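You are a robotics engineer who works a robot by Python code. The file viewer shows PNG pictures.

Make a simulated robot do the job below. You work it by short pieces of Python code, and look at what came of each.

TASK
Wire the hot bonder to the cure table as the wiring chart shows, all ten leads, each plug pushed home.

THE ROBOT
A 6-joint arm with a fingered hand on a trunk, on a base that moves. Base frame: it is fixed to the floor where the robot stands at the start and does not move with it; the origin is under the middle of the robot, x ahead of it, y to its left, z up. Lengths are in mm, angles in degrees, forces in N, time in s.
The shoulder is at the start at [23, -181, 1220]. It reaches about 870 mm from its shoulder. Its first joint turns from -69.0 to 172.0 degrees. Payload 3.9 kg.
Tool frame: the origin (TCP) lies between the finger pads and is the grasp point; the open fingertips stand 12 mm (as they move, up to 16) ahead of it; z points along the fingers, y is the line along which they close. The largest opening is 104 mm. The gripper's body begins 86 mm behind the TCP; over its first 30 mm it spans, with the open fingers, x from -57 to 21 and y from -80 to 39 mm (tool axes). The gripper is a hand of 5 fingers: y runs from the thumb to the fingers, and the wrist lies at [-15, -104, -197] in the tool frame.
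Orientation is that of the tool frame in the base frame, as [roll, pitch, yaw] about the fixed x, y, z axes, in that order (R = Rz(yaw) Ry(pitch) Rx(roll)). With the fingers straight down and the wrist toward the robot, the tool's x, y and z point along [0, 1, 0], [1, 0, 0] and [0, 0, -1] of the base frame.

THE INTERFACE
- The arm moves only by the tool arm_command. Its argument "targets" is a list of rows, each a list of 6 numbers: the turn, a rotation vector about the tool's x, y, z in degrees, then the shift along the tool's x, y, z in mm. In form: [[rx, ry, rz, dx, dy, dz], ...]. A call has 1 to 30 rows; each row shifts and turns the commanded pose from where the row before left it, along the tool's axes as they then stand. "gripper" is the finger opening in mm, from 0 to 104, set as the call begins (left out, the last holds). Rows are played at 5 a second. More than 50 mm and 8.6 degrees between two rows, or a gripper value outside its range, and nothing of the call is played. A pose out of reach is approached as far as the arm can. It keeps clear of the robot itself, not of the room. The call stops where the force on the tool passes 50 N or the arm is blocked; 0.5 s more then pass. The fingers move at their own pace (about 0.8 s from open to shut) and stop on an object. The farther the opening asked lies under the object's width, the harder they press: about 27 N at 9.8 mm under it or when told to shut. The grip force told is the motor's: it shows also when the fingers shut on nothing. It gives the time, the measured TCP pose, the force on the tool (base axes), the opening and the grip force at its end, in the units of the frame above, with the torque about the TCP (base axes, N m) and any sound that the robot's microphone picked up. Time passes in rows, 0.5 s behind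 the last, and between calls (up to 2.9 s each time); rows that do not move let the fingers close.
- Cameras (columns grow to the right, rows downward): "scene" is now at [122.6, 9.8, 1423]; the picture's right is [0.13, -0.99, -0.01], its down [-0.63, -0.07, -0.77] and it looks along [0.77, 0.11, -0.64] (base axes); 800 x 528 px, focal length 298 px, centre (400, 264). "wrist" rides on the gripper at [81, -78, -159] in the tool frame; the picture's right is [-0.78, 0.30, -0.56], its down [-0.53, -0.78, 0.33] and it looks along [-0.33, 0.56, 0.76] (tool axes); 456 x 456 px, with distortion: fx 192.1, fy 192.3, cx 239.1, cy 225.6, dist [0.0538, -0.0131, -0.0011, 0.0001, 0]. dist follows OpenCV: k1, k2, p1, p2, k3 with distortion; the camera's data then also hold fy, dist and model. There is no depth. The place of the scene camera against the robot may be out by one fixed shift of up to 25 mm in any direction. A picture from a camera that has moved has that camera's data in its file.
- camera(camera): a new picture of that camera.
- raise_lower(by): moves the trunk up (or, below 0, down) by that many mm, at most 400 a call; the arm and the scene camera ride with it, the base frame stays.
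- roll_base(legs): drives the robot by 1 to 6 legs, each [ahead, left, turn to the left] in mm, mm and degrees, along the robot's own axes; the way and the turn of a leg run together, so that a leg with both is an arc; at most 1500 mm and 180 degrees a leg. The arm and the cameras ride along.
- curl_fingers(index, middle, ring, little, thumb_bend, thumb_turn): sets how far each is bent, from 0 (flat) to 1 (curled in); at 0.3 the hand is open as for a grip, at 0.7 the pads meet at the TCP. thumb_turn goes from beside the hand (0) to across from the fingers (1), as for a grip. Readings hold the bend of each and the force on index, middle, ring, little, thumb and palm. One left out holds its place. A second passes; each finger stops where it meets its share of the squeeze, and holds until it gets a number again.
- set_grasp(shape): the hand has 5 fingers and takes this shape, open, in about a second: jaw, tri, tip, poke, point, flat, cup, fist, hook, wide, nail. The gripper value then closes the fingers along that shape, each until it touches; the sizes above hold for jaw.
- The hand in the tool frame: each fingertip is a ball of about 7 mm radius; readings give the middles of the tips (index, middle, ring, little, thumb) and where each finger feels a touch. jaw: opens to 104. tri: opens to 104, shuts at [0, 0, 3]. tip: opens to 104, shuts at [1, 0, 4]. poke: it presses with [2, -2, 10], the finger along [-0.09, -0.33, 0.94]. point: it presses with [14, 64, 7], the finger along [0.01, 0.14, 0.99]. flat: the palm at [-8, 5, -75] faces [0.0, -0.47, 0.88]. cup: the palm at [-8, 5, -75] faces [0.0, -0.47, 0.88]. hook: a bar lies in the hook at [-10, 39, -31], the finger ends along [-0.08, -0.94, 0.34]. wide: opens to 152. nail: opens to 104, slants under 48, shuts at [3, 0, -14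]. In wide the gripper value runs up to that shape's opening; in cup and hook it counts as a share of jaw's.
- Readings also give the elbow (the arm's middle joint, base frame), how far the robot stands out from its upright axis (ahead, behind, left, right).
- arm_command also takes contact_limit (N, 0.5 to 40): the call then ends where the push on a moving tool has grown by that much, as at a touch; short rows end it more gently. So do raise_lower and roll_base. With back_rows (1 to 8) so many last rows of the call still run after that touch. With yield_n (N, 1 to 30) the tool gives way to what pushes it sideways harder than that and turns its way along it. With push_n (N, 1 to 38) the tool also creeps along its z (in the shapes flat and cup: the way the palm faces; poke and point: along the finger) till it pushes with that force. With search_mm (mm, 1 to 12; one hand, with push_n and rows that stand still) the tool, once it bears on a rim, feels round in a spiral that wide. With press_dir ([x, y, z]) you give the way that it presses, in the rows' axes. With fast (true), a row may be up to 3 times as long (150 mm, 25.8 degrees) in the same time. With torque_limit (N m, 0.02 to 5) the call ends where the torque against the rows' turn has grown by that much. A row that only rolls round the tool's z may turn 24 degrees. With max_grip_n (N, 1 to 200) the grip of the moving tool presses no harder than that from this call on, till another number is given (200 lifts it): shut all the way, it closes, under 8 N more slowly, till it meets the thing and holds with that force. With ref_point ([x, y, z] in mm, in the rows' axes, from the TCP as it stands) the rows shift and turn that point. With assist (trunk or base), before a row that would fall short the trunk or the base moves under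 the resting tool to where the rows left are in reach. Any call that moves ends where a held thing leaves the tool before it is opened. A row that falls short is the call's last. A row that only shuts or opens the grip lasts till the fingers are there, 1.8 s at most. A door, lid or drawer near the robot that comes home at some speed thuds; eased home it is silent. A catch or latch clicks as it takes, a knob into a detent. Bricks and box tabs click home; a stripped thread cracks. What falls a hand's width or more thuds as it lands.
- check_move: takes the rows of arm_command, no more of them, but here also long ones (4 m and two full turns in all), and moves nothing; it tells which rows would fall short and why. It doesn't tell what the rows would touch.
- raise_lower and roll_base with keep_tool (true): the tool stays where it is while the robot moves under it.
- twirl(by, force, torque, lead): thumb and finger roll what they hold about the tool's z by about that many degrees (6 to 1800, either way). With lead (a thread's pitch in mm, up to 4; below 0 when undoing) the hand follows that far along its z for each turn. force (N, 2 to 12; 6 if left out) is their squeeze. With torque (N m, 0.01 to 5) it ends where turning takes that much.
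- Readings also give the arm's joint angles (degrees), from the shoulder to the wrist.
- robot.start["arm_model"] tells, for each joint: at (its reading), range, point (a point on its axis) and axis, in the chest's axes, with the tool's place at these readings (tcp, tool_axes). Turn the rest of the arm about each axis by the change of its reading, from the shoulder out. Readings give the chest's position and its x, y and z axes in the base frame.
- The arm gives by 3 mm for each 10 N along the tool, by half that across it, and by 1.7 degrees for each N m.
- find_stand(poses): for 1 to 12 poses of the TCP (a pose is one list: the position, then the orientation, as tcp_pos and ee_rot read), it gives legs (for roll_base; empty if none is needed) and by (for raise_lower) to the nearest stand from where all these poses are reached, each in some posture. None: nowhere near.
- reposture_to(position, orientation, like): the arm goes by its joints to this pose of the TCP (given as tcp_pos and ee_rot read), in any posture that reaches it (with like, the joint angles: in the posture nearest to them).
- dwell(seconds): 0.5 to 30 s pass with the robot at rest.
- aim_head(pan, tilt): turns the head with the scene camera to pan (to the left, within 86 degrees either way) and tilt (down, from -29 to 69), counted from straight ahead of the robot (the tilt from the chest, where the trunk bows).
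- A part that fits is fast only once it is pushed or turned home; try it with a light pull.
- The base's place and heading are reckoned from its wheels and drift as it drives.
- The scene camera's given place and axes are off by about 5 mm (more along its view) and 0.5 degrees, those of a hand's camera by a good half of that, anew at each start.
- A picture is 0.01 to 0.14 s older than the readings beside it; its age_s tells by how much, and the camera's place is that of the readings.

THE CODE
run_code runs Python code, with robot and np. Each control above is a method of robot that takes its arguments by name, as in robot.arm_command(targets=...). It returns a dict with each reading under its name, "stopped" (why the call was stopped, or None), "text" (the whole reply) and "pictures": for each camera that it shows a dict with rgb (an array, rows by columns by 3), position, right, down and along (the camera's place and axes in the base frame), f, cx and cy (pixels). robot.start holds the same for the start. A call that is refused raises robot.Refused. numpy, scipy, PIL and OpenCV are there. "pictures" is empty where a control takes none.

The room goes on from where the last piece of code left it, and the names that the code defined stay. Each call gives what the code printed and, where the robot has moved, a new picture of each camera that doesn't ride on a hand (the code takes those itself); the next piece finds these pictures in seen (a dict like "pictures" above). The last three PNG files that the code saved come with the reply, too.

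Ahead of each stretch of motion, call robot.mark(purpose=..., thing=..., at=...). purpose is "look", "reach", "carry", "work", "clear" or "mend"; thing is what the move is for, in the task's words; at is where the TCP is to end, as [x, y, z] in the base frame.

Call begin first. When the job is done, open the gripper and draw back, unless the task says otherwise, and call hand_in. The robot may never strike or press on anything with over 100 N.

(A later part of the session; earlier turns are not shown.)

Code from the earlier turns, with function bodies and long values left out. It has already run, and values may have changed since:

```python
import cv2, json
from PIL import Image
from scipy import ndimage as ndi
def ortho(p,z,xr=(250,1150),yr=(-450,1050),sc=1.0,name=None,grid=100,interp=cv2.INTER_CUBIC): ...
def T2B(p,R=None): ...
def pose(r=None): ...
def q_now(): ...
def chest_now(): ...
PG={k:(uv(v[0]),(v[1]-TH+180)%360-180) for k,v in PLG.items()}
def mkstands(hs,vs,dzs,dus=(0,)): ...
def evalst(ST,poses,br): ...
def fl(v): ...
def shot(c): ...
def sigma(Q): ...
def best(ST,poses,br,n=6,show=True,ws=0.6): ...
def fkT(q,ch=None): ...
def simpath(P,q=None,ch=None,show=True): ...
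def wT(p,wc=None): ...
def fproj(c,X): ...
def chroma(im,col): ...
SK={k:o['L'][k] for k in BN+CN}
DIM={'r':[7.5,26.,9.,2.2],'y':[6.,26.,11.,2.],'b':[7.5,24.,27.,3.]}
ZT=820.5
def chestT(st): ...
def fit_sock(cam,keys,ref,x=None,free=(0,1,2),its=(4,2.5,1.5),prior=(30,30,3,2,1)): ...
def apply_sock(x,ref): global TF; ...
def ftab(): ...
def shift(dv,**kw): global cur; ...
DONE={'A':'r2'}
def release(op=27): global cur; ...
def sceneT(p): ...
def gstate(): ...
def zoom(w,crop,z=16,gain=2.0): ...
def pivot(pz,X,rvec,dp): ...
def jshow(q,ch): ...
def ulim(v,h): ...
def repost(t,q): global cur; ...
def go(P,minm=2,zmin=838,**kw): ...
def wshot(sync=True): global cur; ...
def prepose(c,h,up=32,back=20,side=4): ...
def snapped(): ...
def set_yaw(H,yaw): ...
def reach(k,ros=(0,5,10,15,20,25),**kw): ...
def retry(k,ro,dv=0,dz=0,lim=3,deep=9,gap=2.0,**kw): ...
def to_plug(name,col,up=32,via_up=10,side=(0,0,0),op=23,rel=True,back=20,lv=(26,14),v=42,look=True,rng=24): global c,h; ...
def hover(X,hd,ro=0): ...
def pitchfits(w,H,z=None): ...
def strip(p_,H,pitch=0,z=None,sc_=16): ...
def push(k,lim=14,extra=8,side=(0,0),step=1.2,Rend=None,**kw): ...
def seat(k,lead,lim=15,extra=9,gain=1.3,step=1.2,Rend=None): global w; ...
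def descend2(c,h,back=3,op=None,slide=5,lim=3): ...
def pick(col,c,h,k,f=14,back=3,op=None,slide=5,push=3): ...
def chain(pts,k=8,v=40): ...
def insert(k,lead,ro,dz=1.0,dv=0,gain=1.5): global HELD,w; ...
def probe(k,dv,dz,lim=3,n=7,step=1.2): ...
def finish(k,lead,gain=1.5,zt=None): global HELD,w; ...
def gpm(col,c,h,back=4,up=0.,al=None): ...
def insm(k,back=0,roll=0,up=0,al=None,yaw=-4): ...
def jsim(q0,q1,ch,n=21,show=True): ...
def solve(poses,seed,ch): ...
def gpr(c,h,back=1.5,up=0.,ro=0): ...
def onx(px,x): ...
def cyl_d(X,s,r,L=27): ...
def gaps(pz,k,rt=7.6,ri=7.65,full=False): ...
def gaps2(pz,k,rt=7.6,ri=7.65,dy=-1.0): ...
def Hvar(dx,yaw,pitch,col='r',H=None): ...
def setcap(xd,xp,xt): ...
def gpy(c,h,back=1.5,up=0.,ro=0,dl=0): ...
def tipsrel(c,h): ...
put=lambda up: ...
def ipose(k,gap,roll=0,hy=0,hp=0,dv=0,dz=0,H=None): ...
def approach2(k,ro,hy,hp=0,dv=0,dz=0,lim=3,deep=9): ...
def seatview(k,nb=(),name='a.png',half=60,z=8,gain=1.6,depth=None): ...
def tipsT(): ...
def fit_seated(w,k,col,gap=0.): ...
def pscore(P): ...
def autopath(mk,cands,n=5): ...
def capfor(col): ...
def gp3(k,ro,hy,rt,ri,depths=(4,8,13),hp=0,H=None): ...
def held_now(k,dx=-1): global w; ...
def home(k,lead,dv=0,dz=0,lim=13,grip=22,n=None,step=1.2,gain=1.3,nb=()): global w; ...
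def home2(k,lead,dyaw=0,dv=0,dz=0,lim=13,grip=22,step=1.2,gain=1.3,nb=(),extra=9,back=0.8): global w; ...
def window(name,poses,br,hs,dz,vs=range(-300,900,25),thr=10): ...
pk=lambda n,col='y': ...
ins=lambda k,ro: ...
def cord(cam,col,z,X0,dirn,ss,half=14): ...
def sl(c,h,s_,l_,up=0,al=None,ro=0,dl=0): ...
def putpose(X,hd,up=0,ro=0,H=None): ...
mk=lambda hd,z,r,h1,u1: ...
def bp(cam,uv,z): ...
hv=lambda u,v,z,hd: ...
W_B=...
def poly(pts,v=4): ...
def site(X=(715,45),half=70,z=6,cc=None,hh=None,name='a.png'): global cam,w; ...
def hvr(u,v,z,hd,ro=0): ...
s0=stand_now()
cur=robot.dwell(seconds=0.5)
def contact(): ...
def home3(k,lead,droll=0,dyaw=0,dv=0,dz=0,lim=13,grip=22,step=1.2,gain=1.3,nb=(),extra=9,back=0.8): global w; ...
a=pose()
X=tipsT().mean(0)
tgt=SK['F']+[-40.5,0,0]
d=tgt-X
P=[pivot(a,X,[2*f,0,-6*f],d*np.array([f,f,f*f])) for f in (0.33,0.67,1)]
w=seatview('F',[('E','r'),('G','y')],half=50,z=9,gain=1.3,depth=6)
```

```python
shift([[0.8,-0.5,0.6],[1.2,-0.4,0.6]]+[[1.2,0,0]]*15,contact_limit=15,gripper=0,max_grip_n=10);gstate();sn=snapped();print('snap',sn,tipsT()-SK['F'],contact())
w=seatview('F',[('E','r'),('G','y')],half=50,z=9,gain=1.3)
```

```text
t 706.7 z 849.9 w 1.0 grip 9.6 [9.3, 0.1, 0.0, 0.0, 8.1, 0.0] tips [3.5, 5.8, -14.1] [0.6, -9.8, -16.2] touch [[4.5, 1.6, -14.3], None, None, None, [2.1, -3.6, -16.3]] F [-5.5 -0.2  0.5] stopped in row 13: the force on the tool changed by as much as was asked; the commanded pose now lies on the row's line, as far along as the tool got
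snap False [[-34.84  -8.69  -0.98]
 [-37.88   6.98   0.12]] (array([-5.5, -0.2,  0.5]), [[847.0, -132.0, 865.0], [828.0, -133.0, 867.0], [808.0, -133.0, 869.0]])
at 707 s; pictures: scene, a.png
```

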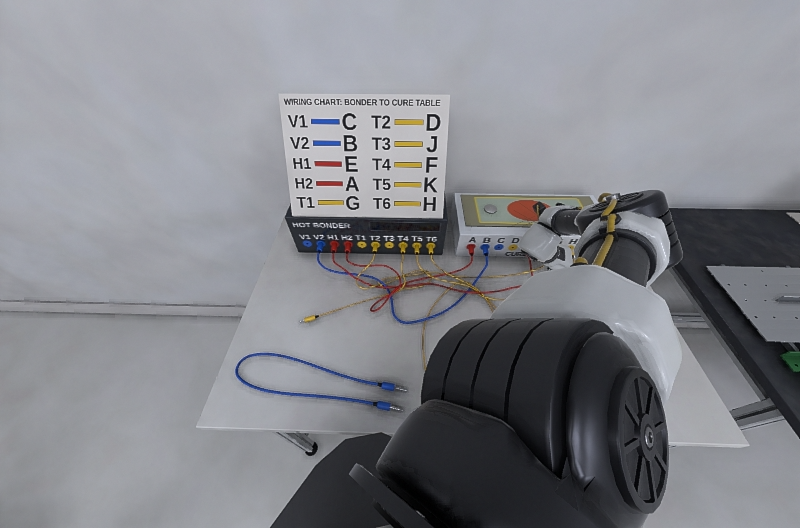

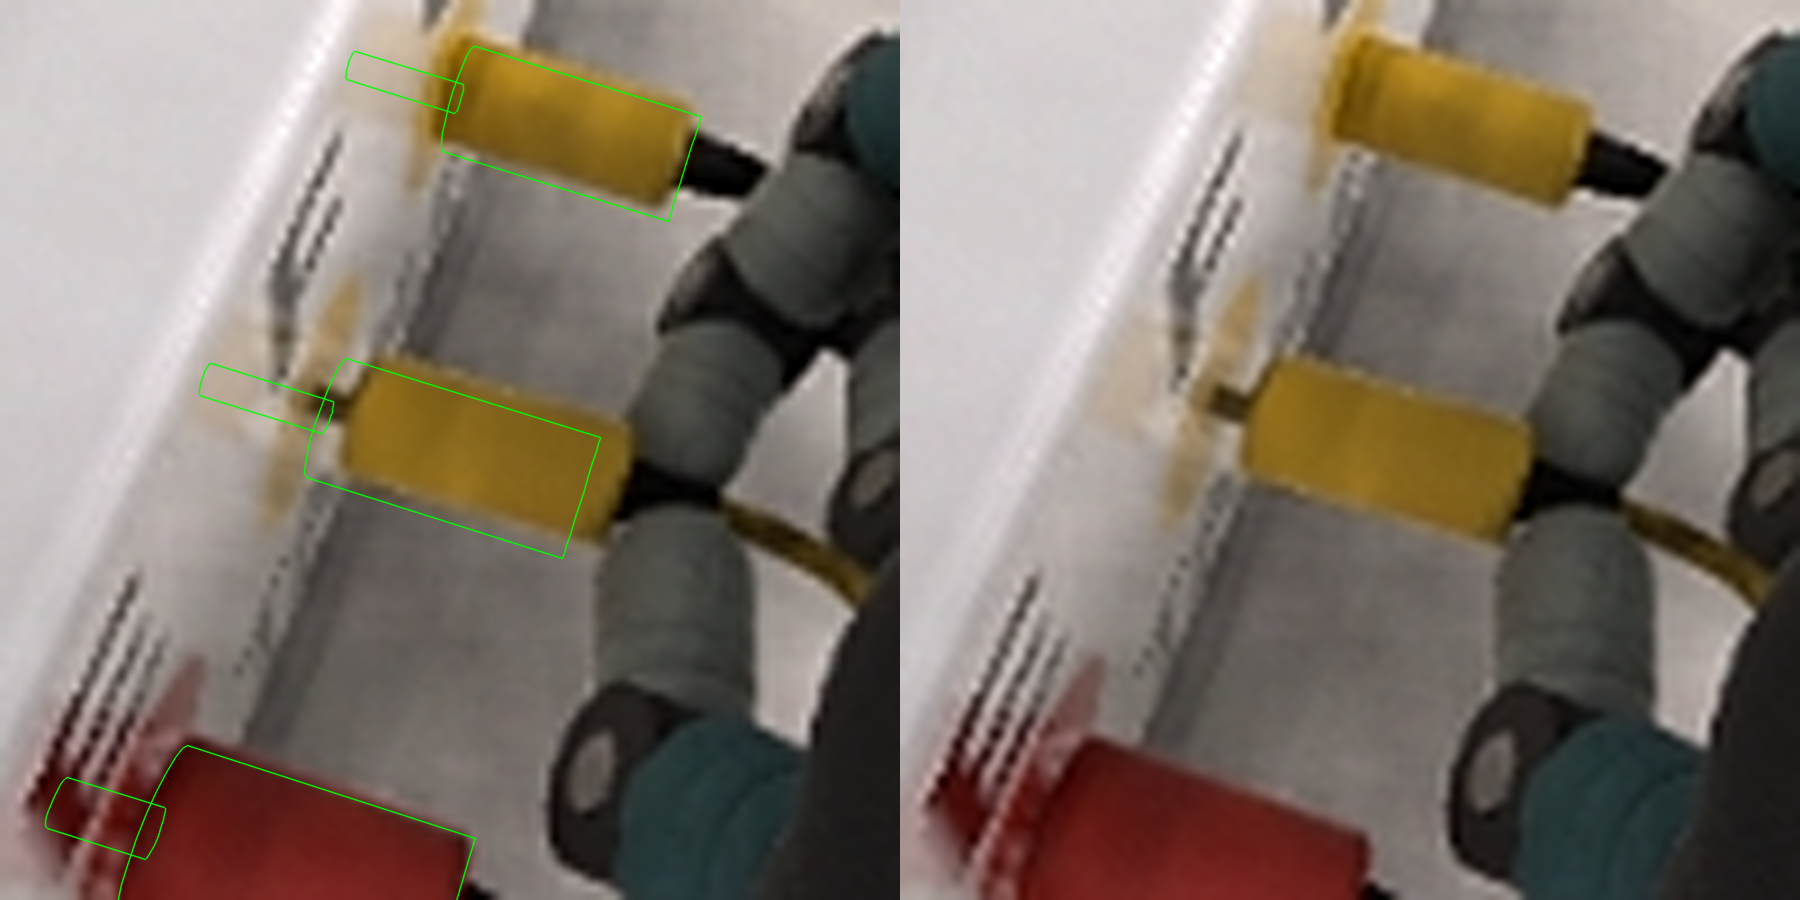

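```python
shift([[-0.6,0.4,0.1],[0.4,0.3,0.1]]+[[1.2,0,0]]*13,contact_limit=14,gripper=0,max_grip_n=14);gstate();sn=snapped();print('snap',sn,tipsT()-SK['F'],contact())
if sn:
    f0=-ftab()[0];d=(f0+2.5)/1.57;shift([[-d/3,0,0]]*3);print('pull',ftab().round(1));gstate()
w=seatview('F',[('E','r'),('G','y')],half=50,z=9,gain=1.3)
```

```text
t 709.3 z 848.9 w 0.7 grip 13.8 [12.9, 0.1, 0.1, 0.0, 12.2, 0.1] tips [5.5, 5.6, -14.3] [1.0, -8.6, -16.0] touch [[6.4, 1.2, -13.6], None, None, None, [2.3, -3.2, -16.9]] F [-8.   1.6 -0.1] stopped in row 11: the force on the tool changed by as much as was asked; the commanded pose now lies on the row's line, as far along as the tool got
snap False [[-32.24  -9.65  -0.89]
 [-36.4    4.76  -0.9 ]] (array([-8. ,  1.6, -0.1]), [[845.0, -136.0, 864.0], [826.0, -132.0, 863.0], [806.0, -128.0, 863.0]])
at 709 s; pictures: scene, a.png
```

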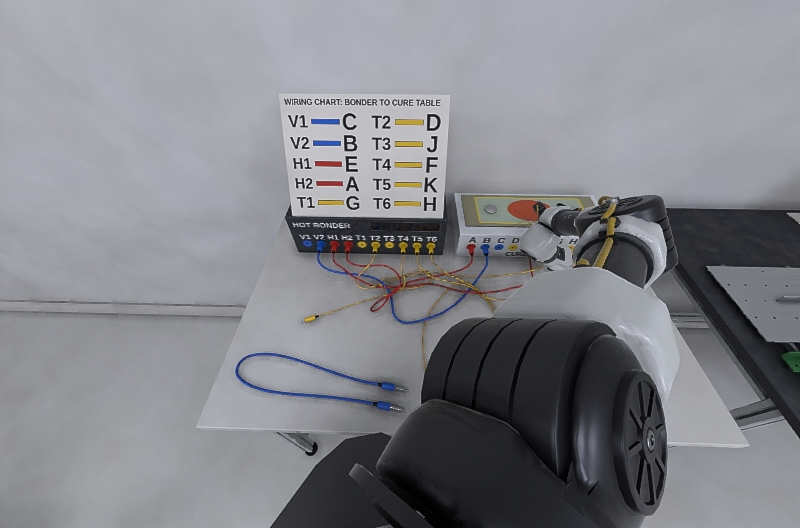

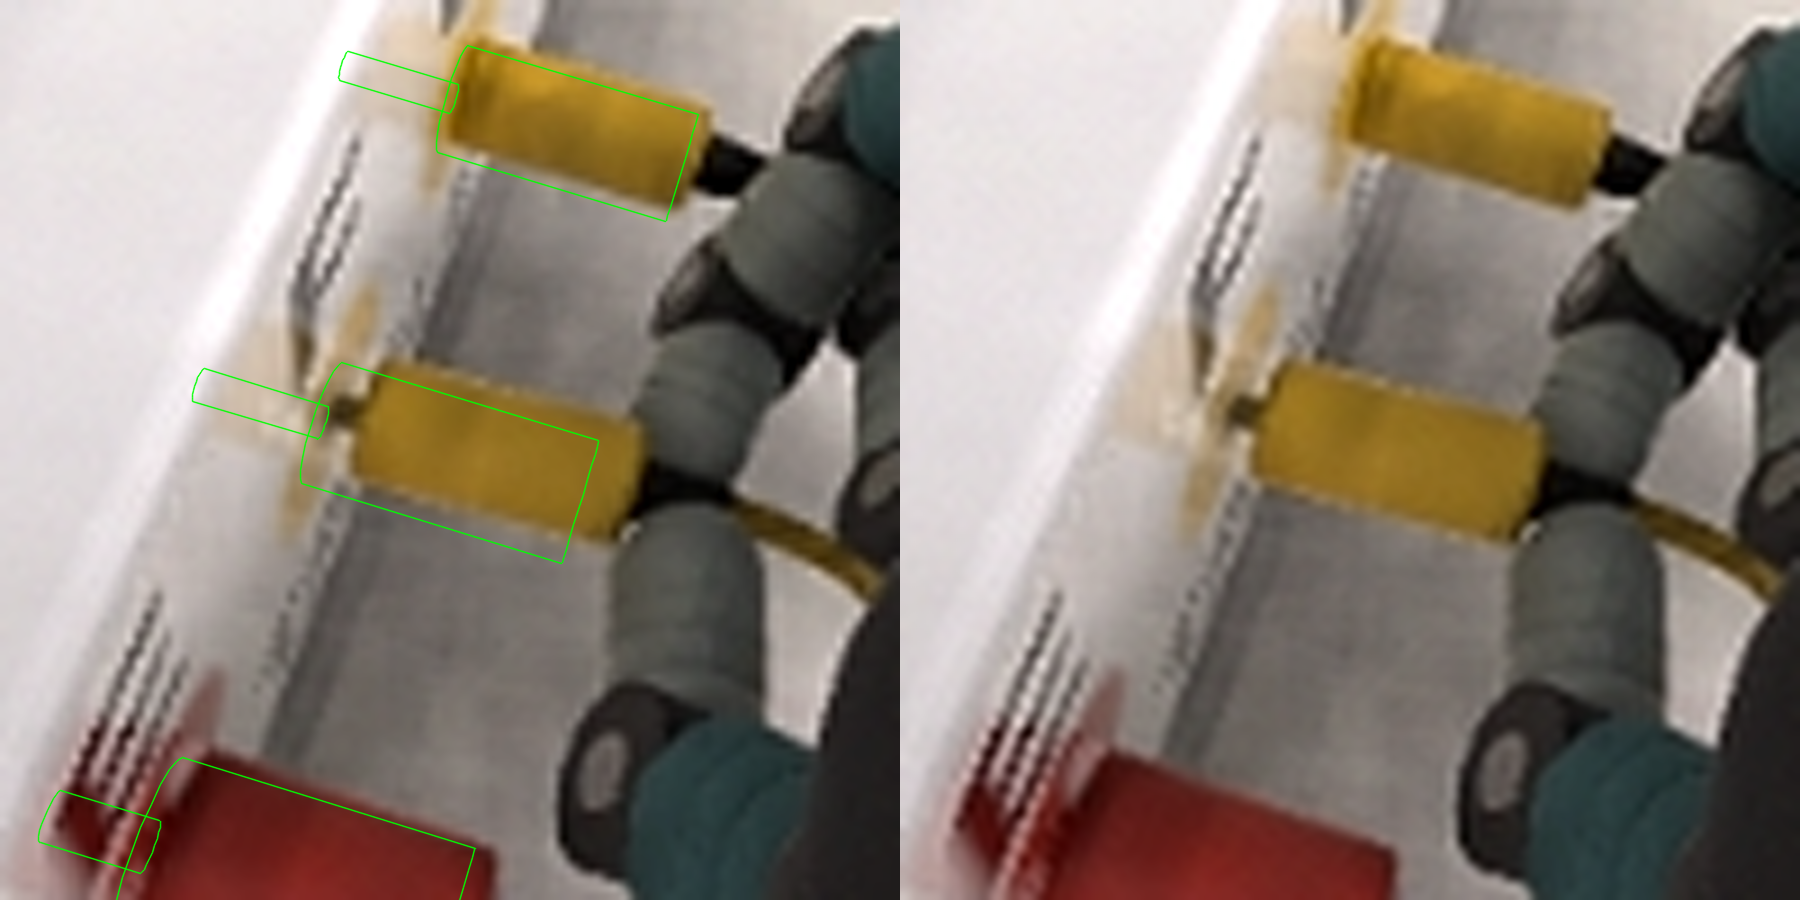

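```python
a=pose();X=tipsT().mean(0)
P=[pivot(a,X,[0,0,-4*f],np.array([-2.2,2.0,0])*f) for f in (0.5,1)];P+=[(P[-1][0]+[1.2*i,0.1*i,0],P[-1][1]) for i in range(1,13)]
go(P,contact_limit=12,gripper=0,max_grip_n=14);gstate();sn=snapped();print('snap',sn,tipsT()-SK['F'],contact())
if sn:
    f0=-ftab()[0];d=(f0+2.5)/1.57;shift([[-d/3,0,0]]*3);print('pull',ftab().round(1));gstate()
w=seatview('F',[('E','r'),('G','y')],half=50,z=9,gain=1.3)
```

```text
{'n': 14, 'err': np.float64(0.0), 'margin': [26.0, 76.0, 34.0, 35.0, 71.0, 127.0], 'clear': 39, 'sigma': 43, 'step': 3, 'zmin': 849, 'qend': [-31.0, 69.0, 36.0, -129.0, 44.0, -45.0]}
STOP stopped in row 12: the force on the tool changed by as much as was asked; the commanded pose now lies on the row's line, as far along as the tool got
t 712.2 z 846.9 w 0.0 grip 14.5 [12.3, 0.0, 0.0, 0.0, 11.6, 0.1] tips [4.6, 5.0, -11.9] [0.8, -9.4, -16.4] touch [[6.1, 2.4, -15.3], None, None, None, [1.6, -4.1, -17.0]] F [-5.9 -0.7  0.6] stopped in row 12: the force on the tool changed by as much as was asked; the commanded pose now lies on the row's line, as far along as the tool got
snap True [[-28.64  -6.2   -5.4 ]
 [-32.45   8.62  -2.61]] (array([-5.9, -0.7,  0.6]), [[853.0, -136.0, 859.0], [833.0, -138.0, 861.0], [814.0, -140.0, 863.0]])
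pull [ 2.8 -0.3  0. ]
t 713.3 z 848.5 w 0.0 grip 8.7 [6.1, 0.0, 0.1, 0.1, 6.2, 0.0] tips [4.5, 4.9, -12.7] [1.0, -8.5, -16.1] touch [[5.3, 1.6, -14.9], None, None, None, [4.0, -4.1, -15.6]] F [ 2.8 -0.3  0. ] None
at 713 s; pictures: scene, a.png
```

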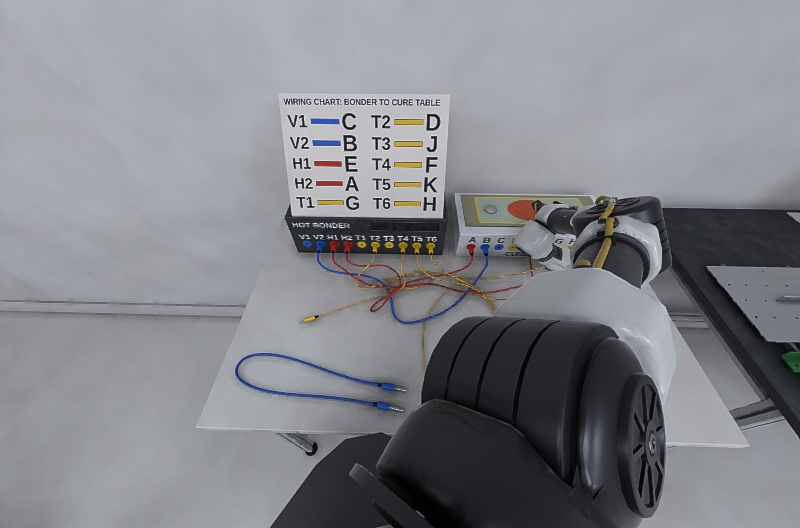

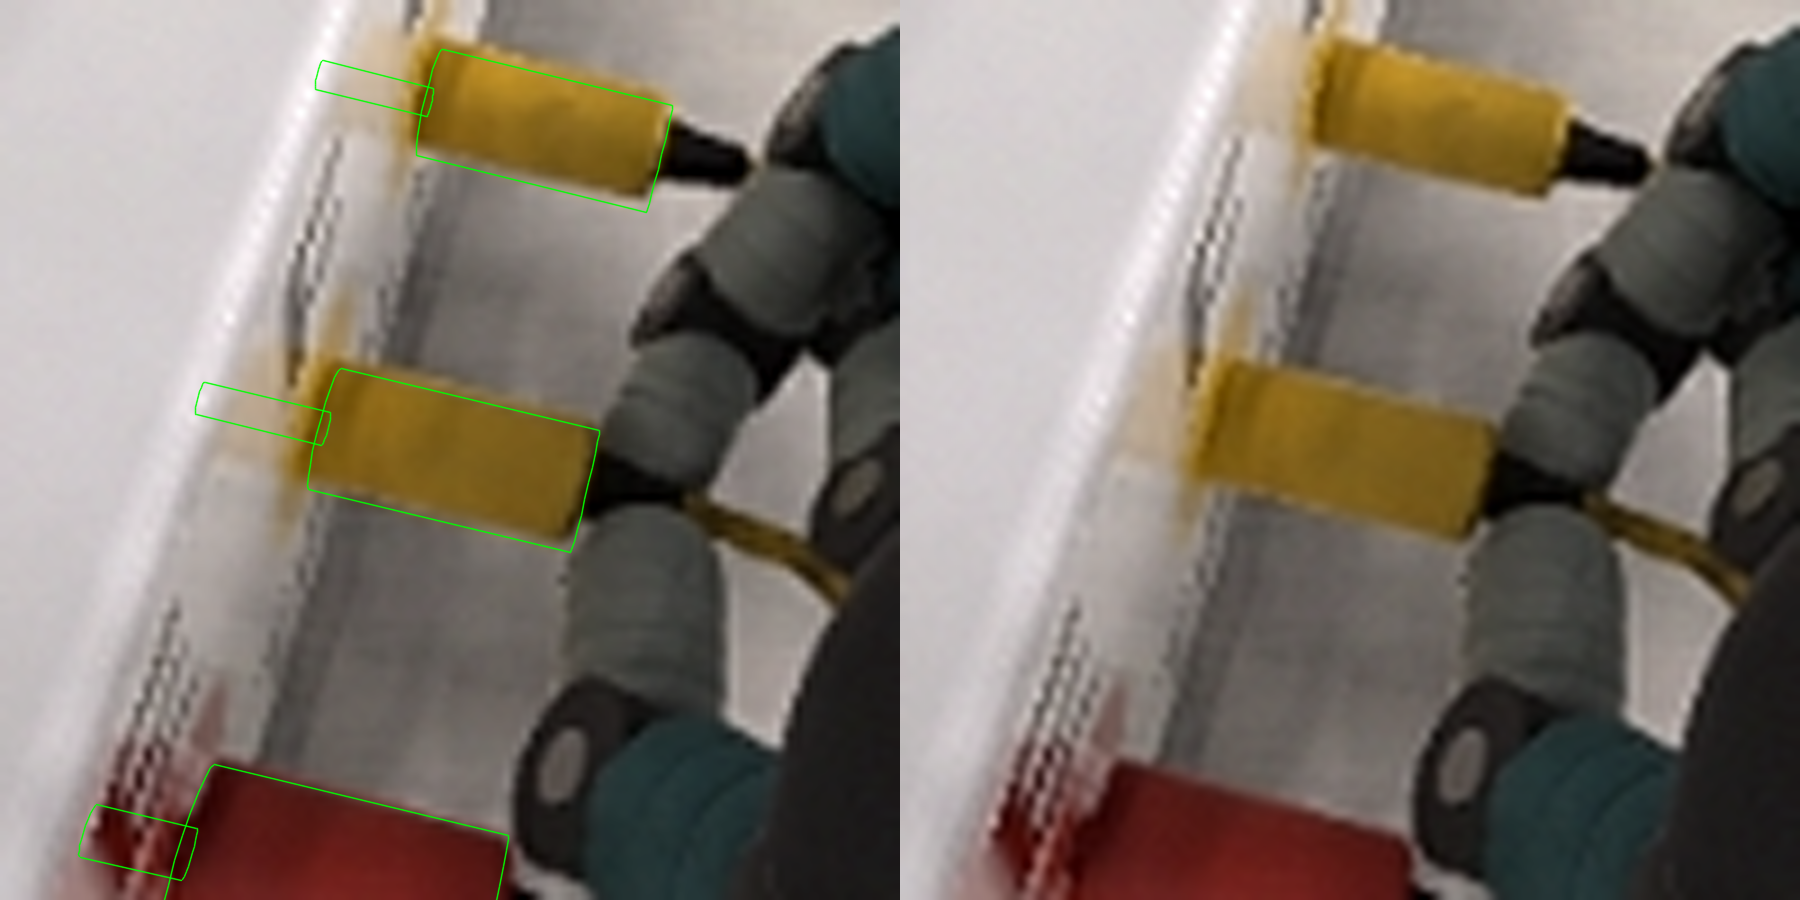

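```python
DONE['F']='yb'
cam=wT(w);print(cam['position'].round(1))
def gapview(w,keys,name='a.png',half=16,z=16,gain=1.4):
    cam=wT(w);ims=[]
    for k in keys:
        m=fproj(cam,(SK[k]-[6,0,0])[None])[0].astype(int);hf=int(max(half,192*24/np.linalg.norm(SK[k]-cam['position'])))
        if min(m)-hf<0 or max(m)+hf>456: print(k,'out of view',m);continue
        im=zoom(w,(m[0]-hf,m[1]-hf,m[0]+hf,m[1]+hf),8,gain);im=cv2.resize(im,(480,480),interpolation=cv2.INTER_CUBIC);cv2.putText(im,k,(8,30),0,1,(0,255,0),2);ims.append(im)
    while len(ims)%3: ims.append(np.zeros_like(ims[0]))
    Image.fromarray(np.vstack([np.hstack(ims[i:i+3]) for i in range(0,len(ims),3)])).save(name)
ws=[wshot() for _ in range(5)];w5=dict(ws[0]);w5['rgb']=np.mean([x['rgb'].astype(float) for x in ws],0).astype(np.uint8)
gapview(w5,['E','F','G','H','K'])
```

```text
[ 836.   -54.4 1028.1]
at 713 s; pictures: a.png
```

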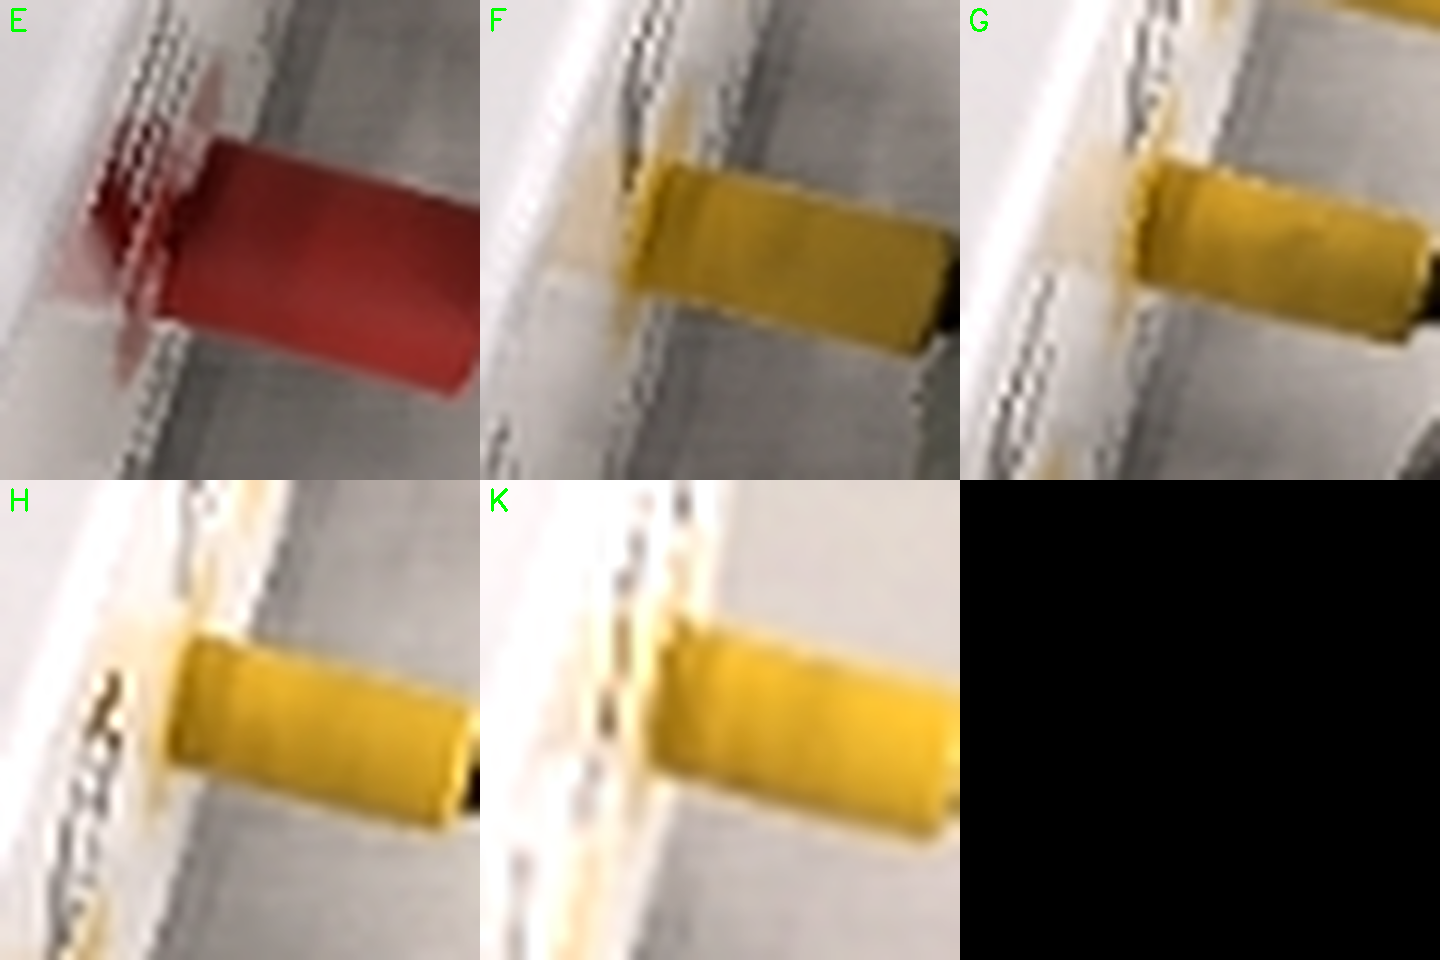

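```python
xs=fit_sock(wT(w5),['D','J','C'],'F',its=(3,2,1.5));print(xs)
def prof(w,k,col):
    cam=wT(w);r=DIM[col][0];out=[]
    # look along the silhouette: mean chroma across the body versus u
    d=SK[k]-cam['position'];d[0]=0;d/=np.linalg.norm(d);n=np.cross(d,[1,0,0]);cr=chroma(cam['rgb'],col)
    us=np.arange(-36,4,0.25);V=[]
    for off in (-0.72*r,0.72*r):
        X=SK[k]+us[:,None]*np.array([1,0,0])+off*n-np.sqrt(r*r-off*off)*d;uv_=fproj(cam,X);V.append(ndi.map_coordinates(cr,[uv_[:,1],uv_[:,0]],order=1))
    v=np.mean(V,0);mid=np.median(v[(us>-22)&(us<-12)]);lo=v[us<-32].mean();i=np.where(v>(mid+lo)/2)[0][0]
    return round(float(np.interp((mid+lo)/2,v[i-1:i+1],us[i-1:i+1])),2)
for k,col in (('E','r'),('F','y'),('G','y'),('H','y'),('K','y')): print(k,'rear face',prof(w5,k,col))
for W_,nm in ((W_B,'B-view'),):
    print(nm)
for k,col in (('E','r'),('F','y'),('G','y'),('H','y')): fit_seated(w5,k,col)
```

```text
(array([ 1.52, -0.61,  0.11,  0.  ,  0.  ]), {'D': 108, 'J': 42, 'C': 68}, 0.13112481983222324)
E rear face -27.68
F rear face -26.46
G rear face -26.78
H rear face -27.1
K rear face -27.0
B-view
E centre [-14.5  -0.    0. ] yaw,pitch [-1.9 -0.1] 0.15
F centre [-13.3  -0.8  -0. ] yaw,pitch [-0.3 -0. ] 0.08
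G centre [-13.5  -1.4  -0.1] yaw,pitch [0.1 0. ] 0.07
H centre [-13.5  -1.4  -0.1] yaw,pitch [-0.3 -0. ] 0.05
at 713 s; pictures: none, as the robot has not moved
```

```python
sc=sceneT(shot('scene'));ortho(sc,ZT+4,(330,880),(-450,750),1.4,'b.png',grid=50)
ortho(wT(w5),ZT+3,(360,880),(-440,240),2.2,'a.png',grid=50);
```

```text
at 713 s; pictures: b.png, a.png
```

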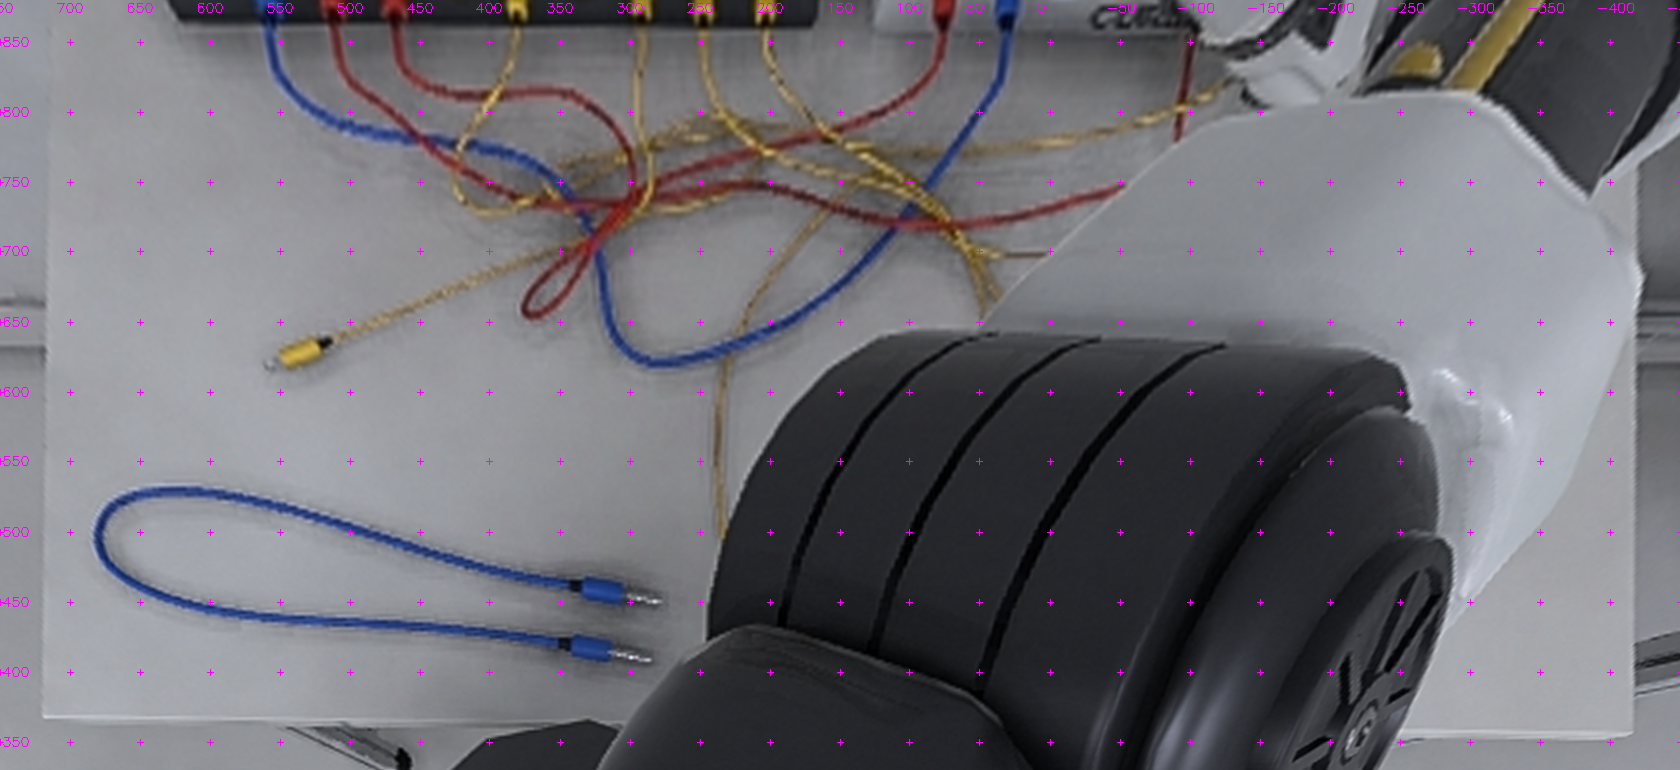

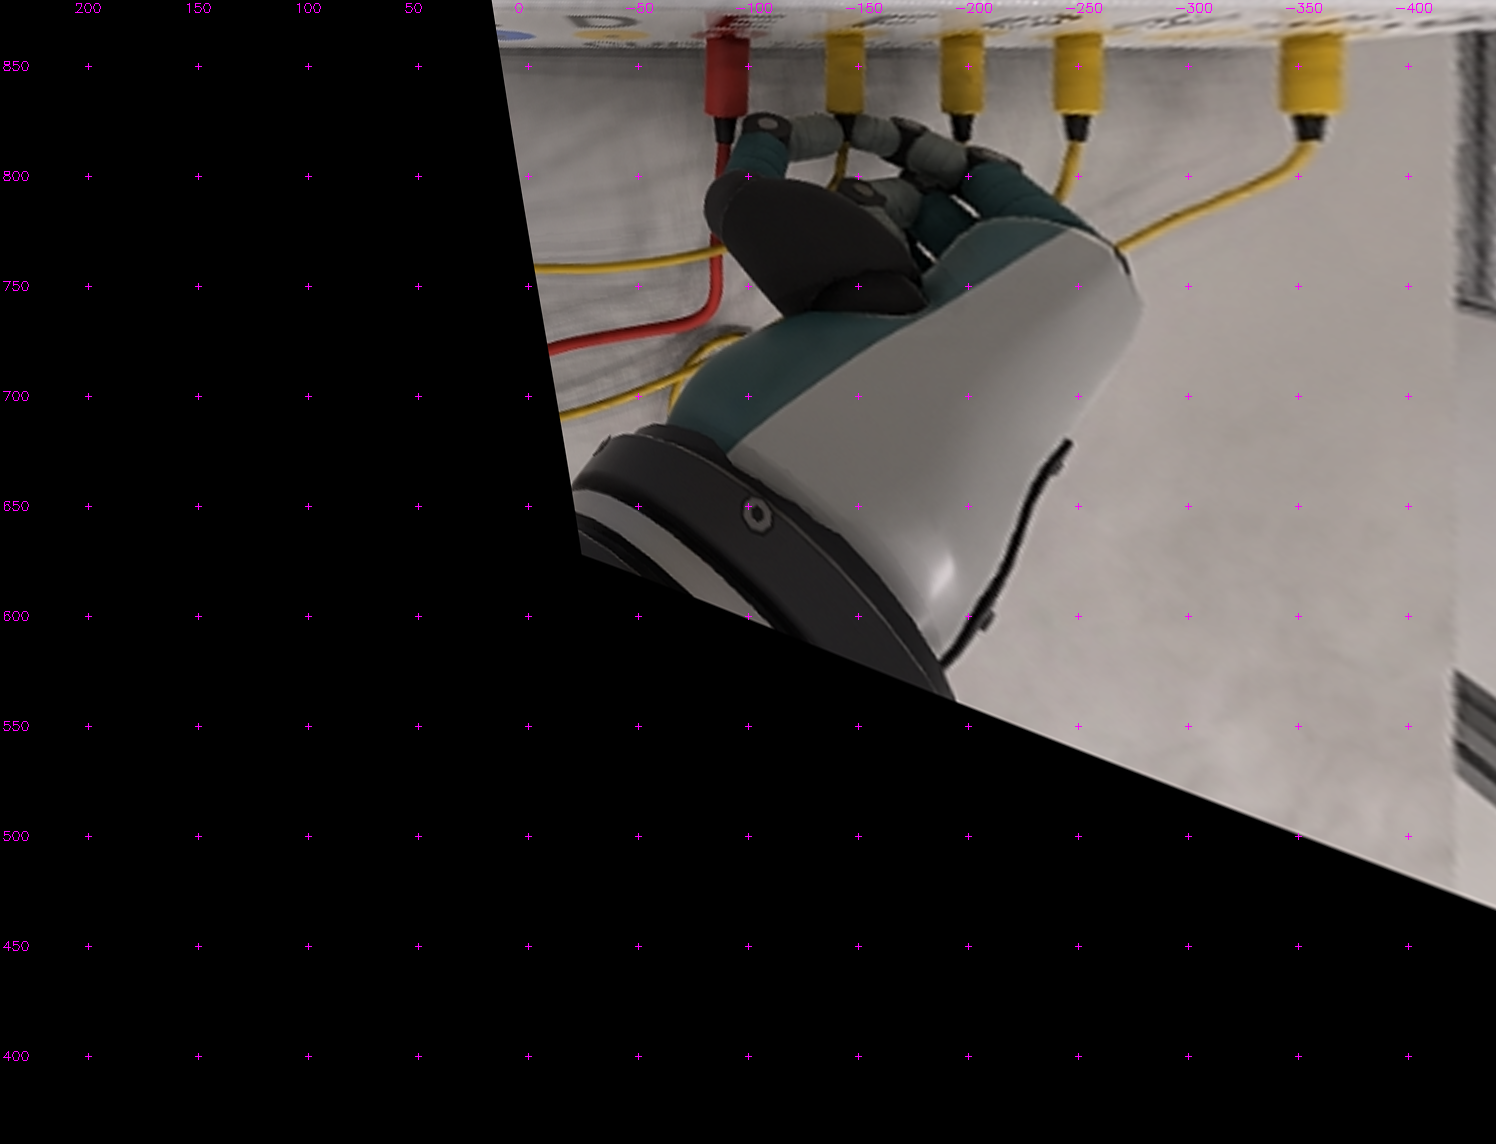

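```python
PG['ya2']=(np.array([628,535,826.8]),110.)
qP=np.array([-26,71,66,-78,99,62.]);qN=np.array([-16,44,112,-3,-86,124.])
for st in [s0,(ulim(100,32),100,32,120),(ulim(200,40),200,40,120)]:
    ch=chestT(st);print(np.round(st),jshow(qP,ch),jshow(qN,ch));jsim(qP,qN,ch)
ST=mkstands([25,30,35,40,45],range(-150,300,25),[120])
print('yd1+J+yd2');best(ST,pk('yd1')+ins('J',2)+pk('yd2'),'N',n=6);
print('yd2+J+yd1');
w=w5
for n in ('yd1','yd2'): print(n,PG[n])
```

```text
[123. 300.  57. 120.] (array([610., 129., 917.]), 'hd', -117, 'tilt', 26, 'cl', array([89.]), 'sg', array([34.])) (array([754., 315., 958.]), 'hd', 48, 'tilt', 26, 'cl', array([153.]), 'sg', array([53.]))
[[610, 129, 917], [625, 214, 891], [648, 296, 892], [678, 365, 914], [714, 411, 947], [751, 432, 979], [783, 429, 1001], [803, 409, 1008], [807, 380, 1000], [791, 347, 981], [754, 315, 958]] 
 cl [ 89.  87.  93. 107. 119. 117. 117. 118. 122. 132. 153.] dev 100.0 zmin 888.0 tcp obst 59.0
[125. 100.  32. 120.] (array([ 497., -258.,  917.]), 'hd', -142, 'tilt', 26, 'cl', array([147.]), 'sg', array([34.])) (array([ 705., -148.,  958.]), 'hd', 24, 'tilt', 26, 'cl', array([188.]), 'sg', array([53.]))
[[497, -258, 917], [546, -187, 891], [601, -121, 892], [657, -71, 914], [709, -44, 946], [751, -41, 979], [779, -56, 1001], [789, -83, 1008], [780, -112, 1000], [752, -135, 980], [705, -148, 958]] 
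 cl [147. 137. 140. 153. 158. 157. 160. 167. 176. 189. 188.] dev 100.0 zmin 888.0 tcp obst 68.0
[120. 200.  40. 120.] (array([ 538., -102.,  917.]), 'hd', -134, 'tilt', 26, 'cl', array([147.]), 'sg', array([34.])) (array([730.,  35., 958.]), 'hd', 32, 'tilt', 26, 'cl', array([188.]), 'sg', array([53.]))
[[538, -102, 917], [577, -25, 891], [623, 47, 892], [671, 104, 914], [718, 138, 946], [759, 148, 979], [789, 136, 1001], [803, 111, 1008], [799, 82, 1000], [773, 55, 980], [730, 35, 958]] 
 cl [147. 137. 140. 153. 158. 155. 155. 161. 171. 182. 188.] dev 100.0 zmin 888.0 tcp obst 68.0
yd1+J+yd2
[119.0, -25.0, 45.0, 120.0] m [28, 25, 33, 29, 21, 20] cl [41, 71, 33, 71, 41, 71] sg [83, 83, 68, 79, 81, 77] [[-22, 5, 113, 22, -49, 16], [-23, 5, 119, 21, -53, 18], [15, 35, 54, -9, -77, 139], [4, 36, 69, -6, -84, 143], [-26, -2, 118, 30, -59, -7], [-26, -3, 124, 29, -64, -5]]
[120.0, 0.0, 40.0, 120.0] m [28, 25, 29, 34, 21, 20] cl [41, 71, 33, 71, 41, 71] sg [83, 82, 64, 81, 81, 76] [[-21, 5, 113, 26, -51, 10], [-22, 5, 119, 25, -56, 13], [21, 31, 49, -14, -73, 135], [10, 32, 64, -11, -80, 138], [-25, -2, 118, 33, -62, -11], [-26, -2, 124, 31, -67, -9]]
[122.0, 25.0, 35.0, 120.0] m [28, 25, 23, 38, 22, 20] cl [41, 71, 33, 71, 41, 71] sg [82, 81, 58, 80, 80, 75] [[-21, 5, 113, 30, -54, 5], [-21, 5, 119, 28, -58, 8], [26, 28, 43, -19, -69, 132], [15, 29, 60, -15, -77, 134], [-25, -1, 118, 36, -65, -15], [-25, -1, 124, 34, -70, -12]]
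[122.0, 50.0, 35.0, 120.0] m [29, 24, 22, 38, 24, 18] cl [41, 71, 33, 71, 41, 71] sg [79, 78, 57, 79, 78, 73] [[-23, 10, 115, 33, -52, 6], [-24, 11, 120, 32, -55, 10], [25, 31, 42, -16, -67, 131], [13, 32, 60, -12, -75, 134], [-28, 5, 120, 40, -63, -14], [-29, 5, 126, 38, -66, -10]]
[119.0, 0.0, 45.0, 120.0] m [29, 24, 33, 28, 24, 18] cl [41, 71, 33, 71, 41, 71] sg [81, 80, 67, 77, 79, 75] [[-26, 9, 115, 25, -46, 17], [-27, 10, 120, 24, -50, 21], [12, 37, 55, -6, -76, 139], [1, 39, 70, -3, -82, 144], [-29, 3, 120, 34, -57, -6], [-30, 3, 126, 32, -61, -3]]
[120.0, 25.0, 40.0, 120.0] m [29, 24, 29, 34, 24, 18] cl [41, 71, 33, 71, 41, 71] sg [80, 79, 63, 79, 78, 74] [[-25, 10, 115, 29, -49, 12], [-25, 11, 120, 28, -53, 15], [19, 34, 49, -11, -72, 135], [7, 35, 65, -8, -79, 138], [-29, 4, 120, 37, -60, -10], [-29, 4, 126, 35, -64, -6]]
yd2+J+yd1
yd1 (array([480.85,  92.28, 826.8 ]), np.float64(123.97304817376373))
yd2 (array([393.83, 101.77, 826.8 ]), np.float64(142.2800501840158))
at 713 s; pictures: none, as the robot has not moved
```

```python
STJ=(ulim(35,38)-3,35,38,120);print(STJ)
ch=chest_now();res=[]
for A in [hover([780,-105,ZT+100],-18),hover([760,-70,ZT+110],-35),hover([740,-30,ZT+120],-50),hover([740,-30,ZT+150],-60)]:
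    Q,inf=simpath(chain([pose(),(pose()[0]+[-12,0,22],pose()[1]),A]),show=False);print('A',inf['margin'],inf['err'],inf['sigma'],inf['qend'])
    if inf['err']>1: continue
    for up in (90,130):
        Bn=prepose(*PG['yd1'],up,50);M,QQ,CL=evalst([STJ],[Bn],'N');qb=QQ[0,0]
        print(' up',up,M[0].round(),qb.round(),jshow(qb,ch));jsim(Q[-1],qb,ch)
```

```text
(np.float64(117.64279376187434), 35, 38, 120)
A [-18.0, 47.0, 46.0, 45.0, 74.0, 140.0] 54.0 14 [-84.0, 100.0, 62.0, -94.0, 39.0, -4.0]
A [-13.0, 46.0, 47.0, 43.0, 47.0, 141.0] 55.6 1 [-58.0, 91.0, 63.0, -101.0, 66.0, -2.0]
A [-16.0, 43.0, 47.0, 46.0, 35.0, 141.0] 21.0 0 [-48.0, 87.0, 62.0, -100.0, 80.0, 4.0]
A [-1.0, 50.0, 47.0, 47.0, 18.0, 141.0] 43.3 1 [-27.0, 78.0, 58.0, -113.0, 97.0, 6.0]
at 713 s; pictures: none, as the robot has not moved
```

```python
def lowz(Q,ch):
    out=[]
    for q in Q:
        p,R=fkT(q,ch);X=p+np.array([[2,17,-13],[2,-17,-15],[0,-40,-25],[5,42,-38],[-40,35,-60],[-45,-5,-65],[85,-85,-168.]])@R.T;out.append((X[:,2]-np.array([8,8,9,9,9,9,32])).min()-ZT)
    return np.array(out)
As=[(785,-120,64,-15),(765,-70,68,-38),(740,-10,72,-52),(700,40,80,-68),(650,90,90,-90)]
Bs=[]
for hd in (60,90,124):
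  for up in (90,140):
    for X in [(490,50),(560,0),(600,-100)]:
        t=hover([X[0],X[1],ZT+up],hd);M,QQ,CL=evalst([STJ],[t],'N')
        if M[0,0]>8: Bs.append(((hd,up,X),QQ[0,0]))
for A in As:
    M,QQ,CL=evalst([s0],[hv(*A)],'P-');qa=QQ[0,0];print('A',A,M[0].round(),sigma(qa[None]).round(),qa.round())
    if M[0,0]<2: continue
    rs_=[]
    for nm,qb in Bs:
        P_,cl,dev=jsim(qa,qb,ch,show=False);Q=qa+(qb-qa)*np.linspace(0,1,21)[:,None];lz=lowz(Q,ch)
        rs_.append((min(lz.min()-lz[0],0)-max(0,dev.max()-150)*0.3+min(cl.min()-40,0),nm,lz[0].round(),lz.min().round(),dev.max().round(),cl.min().round(),np.abs(qb-qa).max().round()))
    rs_.sort(key=lambda r:-r[0])
    for r in rs_[:3]: print('   ',r)
```

```text
A (785, -120, 64, -15) [11.] [33.] [ -55.   80.   55. -119.   50.  -18.]
    (np.float64(-63.7488647197257), (124, 140, (560, 0)), np.float64(52.0), np.float64(-11.0), np.float64(99.0), np.float64(65.0), np.float64(143.0))
    (np.float64(-75.75676719543549), (124, 90, (560, 0)), np.float64(52.0), np.float64(-23.0), np.float64(123.0), np.float64(54.0), np.float64(165.0))
    (np.float64(-83.80162308863339), (60, 140, (600, -100)), np.float64(52.0), np.float64(-31.0), np.float64(104.0), np.float64(47.0), np.float64(151.0))
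A (765, -70, 68, -38) [34.] [40.] [ -31.   73.   54. -126.   78.  -11.]
    (np.float64(-49.73289025863892), (124, 140, (560, 0)), np.float64(57.0), np.float64(7.0), np.float64(99.0), np.float64(77.0), np.float64(150.0))
    (np.float64(-69.05241828727202), (124, 90, (560, 0)), np.float64(57.0), np.float64(-10.0), np.float64(159.0), np.float64(71.0), np.float64(171.0))
    (np.float64(-74.03043471592957), (60, 140, (600, -100)), np.float64(57.0), np.float64(-17.0), np.float64(114.0), np.float64(61.0), np.float64(144.0))
A (740, -10, 72, -52) [20.] [45.] [ -18.   68.   56. -130.   95.   -1.]
    (np.float64(-38.463348908827925), (124, 140, (560, 0)), np.float64(61.0), np.float64(22.0), np.float64(91.0), np.float64(72.0), np.float64(154.0))
    (np.float64(-63.12433919418103), (124, 90, (560, 0)), np.float64(61.0), np.float64(6.0), np.float64(178.0), np.float64(72.0), np.float64(176.0))
    (np.float64(-66.4670638415331), (60, 140, (600, -100)), np.float64(61.0), np.float64(-6.0), np.float64(111.0), np.float64(72.0), np.float64(157.0))
A (700, 40, 80, -68) [9.] [48.] [ -13.   66.   58. -125.  106.   14.]
    (np.float64(-30.030642662941545), (124, 140, (560, 0)), np.float64(69.0), np.float64(39.0), np.float64(88.0), np.float64(68.0), np.float64(149.0))
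    (np.float64(-53.966315853303755), (124, 90, (560, 0)), np.float64(69.0), np.float64(25.0), np.float64(183.0), np.float64(68.0), np.float64(171.0))
    (np.float64(-61.77695264792101), (60, 140, (600, -100)), np.float64(69.0), np.float64(7.0), np.float64(99.0), np.float64(68.0), np.float64(168.0))
A (650, 90, 90, -90) [4.] [48.] [ -13.   64.   60. -110.  111.   37.]
    (np.float64(-17.42753738447948), (124, 140, (560, 0)), np.float64(79.0), np.float64(62.0), np.float64(85.0), np.float64(66.0), np.float64(134.0))
    (np.float64(-35.46946151042283), (124, 90, (560, 0)), np.float64(79.0), np.float64(53.0), np.float64(181.0), np.float64(66.0), np.float64(156.0))
    (np.float64(-51.10143908631028), (60, 140, (600, -100)), np.float64(79.0), np.float64(28.0), np.float64(82.0), np.float64(66.0), np.float64(173.0))
at 713 s; pictures: none, as the robot has not moved
```

```python
A=hv(662,78,88,-84)
a=pose()
mk=lambda z1,h1,h2: chain([a,(a[0]+[-10,0,8],a[1]),(a[0]+[-24,2,22],a[1]),hv(765,-75,z1,h1),hv(722,10,74,h2),A],k=6)
P=autopath(mk,[(z1,h1,h2) for z1 in (68,72) for h1 in (-30,-38) for h2 in (-50,-58)],n=3)
Q,inf=simpath(P);qa=Q[-1]
for up in (140,165):
  for X in [(560,0),(540,10)]:
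    t=hover([X[0],X[1],ZT+up],124);M,QQ,CL=evalst([STJ],[t],'N');qb=QQ[0,0];Qj=qa+(qb-qa)*np.linspace(0,1,21)[:,None]
    print(up,X,M[0].round(),qb.round(),jshow(qb,ch),lowz(Qj,ch).min().round());jsim(qa,qb,ch)
print(lowz(Q,ch).round())
```

```text
(68, -38, -58) 12 [5.0, 64.0, 48.0, 39.0, 5.0, 141.0] sg 26 cl 69 err 0.0 step 14
(68, -38, -50) 13 [5.0, 64.0, 48.0, 40.0, 5.0, 141.0] sg 25 cl 68 err 0.0 step 13
(72, -38, -58) 12 [4.0, 63.0, 48.0, 39.0, 5.0, 141.0] sg 24 cl 69 err 0.0 step 14
{'n': 12, 'err': np.float64(0.0), 'margin': [5.0, 64.0, 48.0, 39.0, 5.0, 141.0], 'clear': 69, 'sigma': 26, 'step': 14, 'zmin': 864, 'qend': [-15.0, 66.0, 61.0, -112.0, 110.0, 31.0]}
140 (560, 0) [19.] [-46.  73. 125.  24. -19.  72.] (array([552., 418., 946.]), 'hd', 142, 'tilt', 28, 'cl', array([174.]), 'sg', array([9.])) 56.0
[[662, 73, 894], [658, 146, 876], [646, 223, 877], [631, 296, 895], [618, 357, 925], [611, 404, 958], [610, 435, 985], [610, 450, 997], [606, 452, 993], [589, 441, 973], [552, 418, 946]] 
 cl [ 70.  77.  87. 103. 124. 149. 177. 189. 194. 193. 174.] dev 82.0 zmin 874.0 tcp obst 54.0
140 (540, 10) [14.] [-43.  65. 130.  29. -27.  62.] (array([530., 421., 946.]), 'hd', 142, 'tilt', 28, 'cl', array([174.]), 'sg', array([21.])) 51.0
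[[662, 73, 894], [655, 156, 871], [640, 243, 873], [624, 322, 896], [613, 386, 933], [610, 431, 971], [613, 457, 999], [616, 466, 1009], [608, 462, 998], [581, 447, 974], [530, 421, 946]] 
 cl [ 70.  76.  88. 107. 132. 161. 178. 184. 193. 193. 174.] dev 114.0 zmin 869.0 tcp obst 49.0
165 (560, 0) [-99.] [0. 0. 0. 0. 0. 0.] (array([300., 158., 487.]), 'hd', 146, 'tilt', 37, 'cl', array([21.]), 'sg', array([0.])) -342.0
[[662, 73, 894], [642, 130, 832], [633, 188, 785], [636, 236, 748], [645, 265, 712], [649, 273, 672], [637, 261, 626], [598, 236, 575], [528, 205, 527], [426, 177, 494], [300, 158, 487]] 
 cl [ 70.  57.  35.  -5. -45. -63. -64. -69. -63. -39.  21.] dev 222.0 zmin 487.0 tcp obst -14.0
165 (540, 10) [-99.] [0. 0. 0. 0. 0. 0.] (array([300., 158., 487.]), 'hd', 146, 'tilt', 37, 'cl', array([21.]), 'sg', array([0.])) -342.0
[[662, 73, 894], [642, 130, 832], [633, 188, 785], [636, 236, 748], [645, 265, 712], [649, 273, 672], [637, 261, 626], [598, 236, 575], [528, 205, 527], [426, 177, 494], [300, 158, 487]] 
 cl [ 70.  57.  35.  -5. -45. -63. -64. -69. -63. -39.  21.] dev 222.0 zmin 487.0 tcp obst -14.0
[47. 56. 57. 57. 58. 60. 63. 66. 70. 74. 77. 78.]
at 713 s; pictures: none, as the robot has not moved
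```

```python
t=hover([535,12,ZT+135],124);M,QQ,CL=evalst([STJ],[t],'N');qb=QQ[0,0];Qj=qa+(qb-qa)*np.linspace(0,1,21)[:,None];print(M,qb.round(),sigma(qb[None]),lowz(Qj,ch).round())
Q2,inf2=simpath(chain([t,prepose(*PG['yd1'],30,24)]),q=qb,ch=chestT(STJ))
assert lowz(Qj,ch).min()>44 and inf2['err']<0.5 and min(inf2['margin'])>5
release(17)
robot.mark(purpose='reach',thing='free yellow lead for T3-J',at=fl(T2B(fkT(qb)[0])))
if go(P):
    print(q_now().round());jsim(q_now(),qb,chest_now());repost(fkT(qb),qb);print(q_now().round(),cur['stopped'])
```

```text
[[13.76]] [-41.  60. 130.  32. -31.  56.] [28.88] [ 78.  62.  52.  49.  53.  63.  79.  98. 118. 136. 153. 165. 174. 178. 178. 174. 167. 159. 149. 137. 125.]
{'n': 5, 'err': np.float64(0.0), 'margin': [30.0, 38.0, 14.0, 127.0, 64.0, 129.0], 'clear': 71, 'sigma': 51, 'step': 14, 'zmin': 843, 'qend': [-26.0, 15.0, 120.0, 32.0, -51.0, 15.0]}
{'n': 12, 'err': np.float64(0.0), 'margin': [6.0, 65.0, 48.0, 38.0, 5.0, 141.0], 'clear': 69, 'sigma': 28, 'step': 12, 'zmin': 864, 'qend': [-15.0, 66.0, 60.0, -112.0, 110.0, 31.0]}
[ -15.   66.   61. -112.  110.   32.]
[[662, 76, 898], [652, 163, 872], [635, 254, 874], [619, 336, 899], [610, 400, 939], [610, 443, 978], [617, 465, 1005], [622, 471, 1012], [614, 464, 997], [582, 448, 969], [524, 422, 941]] 
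 cl [ 71.  77.  90. 110. 136. 167. 174. 180. 191. 188. 169.] dev 130.0 zmin 870.0 tcp obst 49.0
{'t': 722.1, 'stopped': None, 'tcp_pos': [409.9, 524.7, 944.1], 'ee_rot': [-180.0, -28.1, 156.1], 'wrist_force': [0.4, 0.6, -0.1], 'width': 17.6, 'gripper_force': 0.1, 'joint angles': [-43.0, 62.7, 0.0, 130.9, 28.7, -28.7, 60.6]}
[-43.  63. 131.  29. -29.  61.] None
at 722 s; pictures: scene
```

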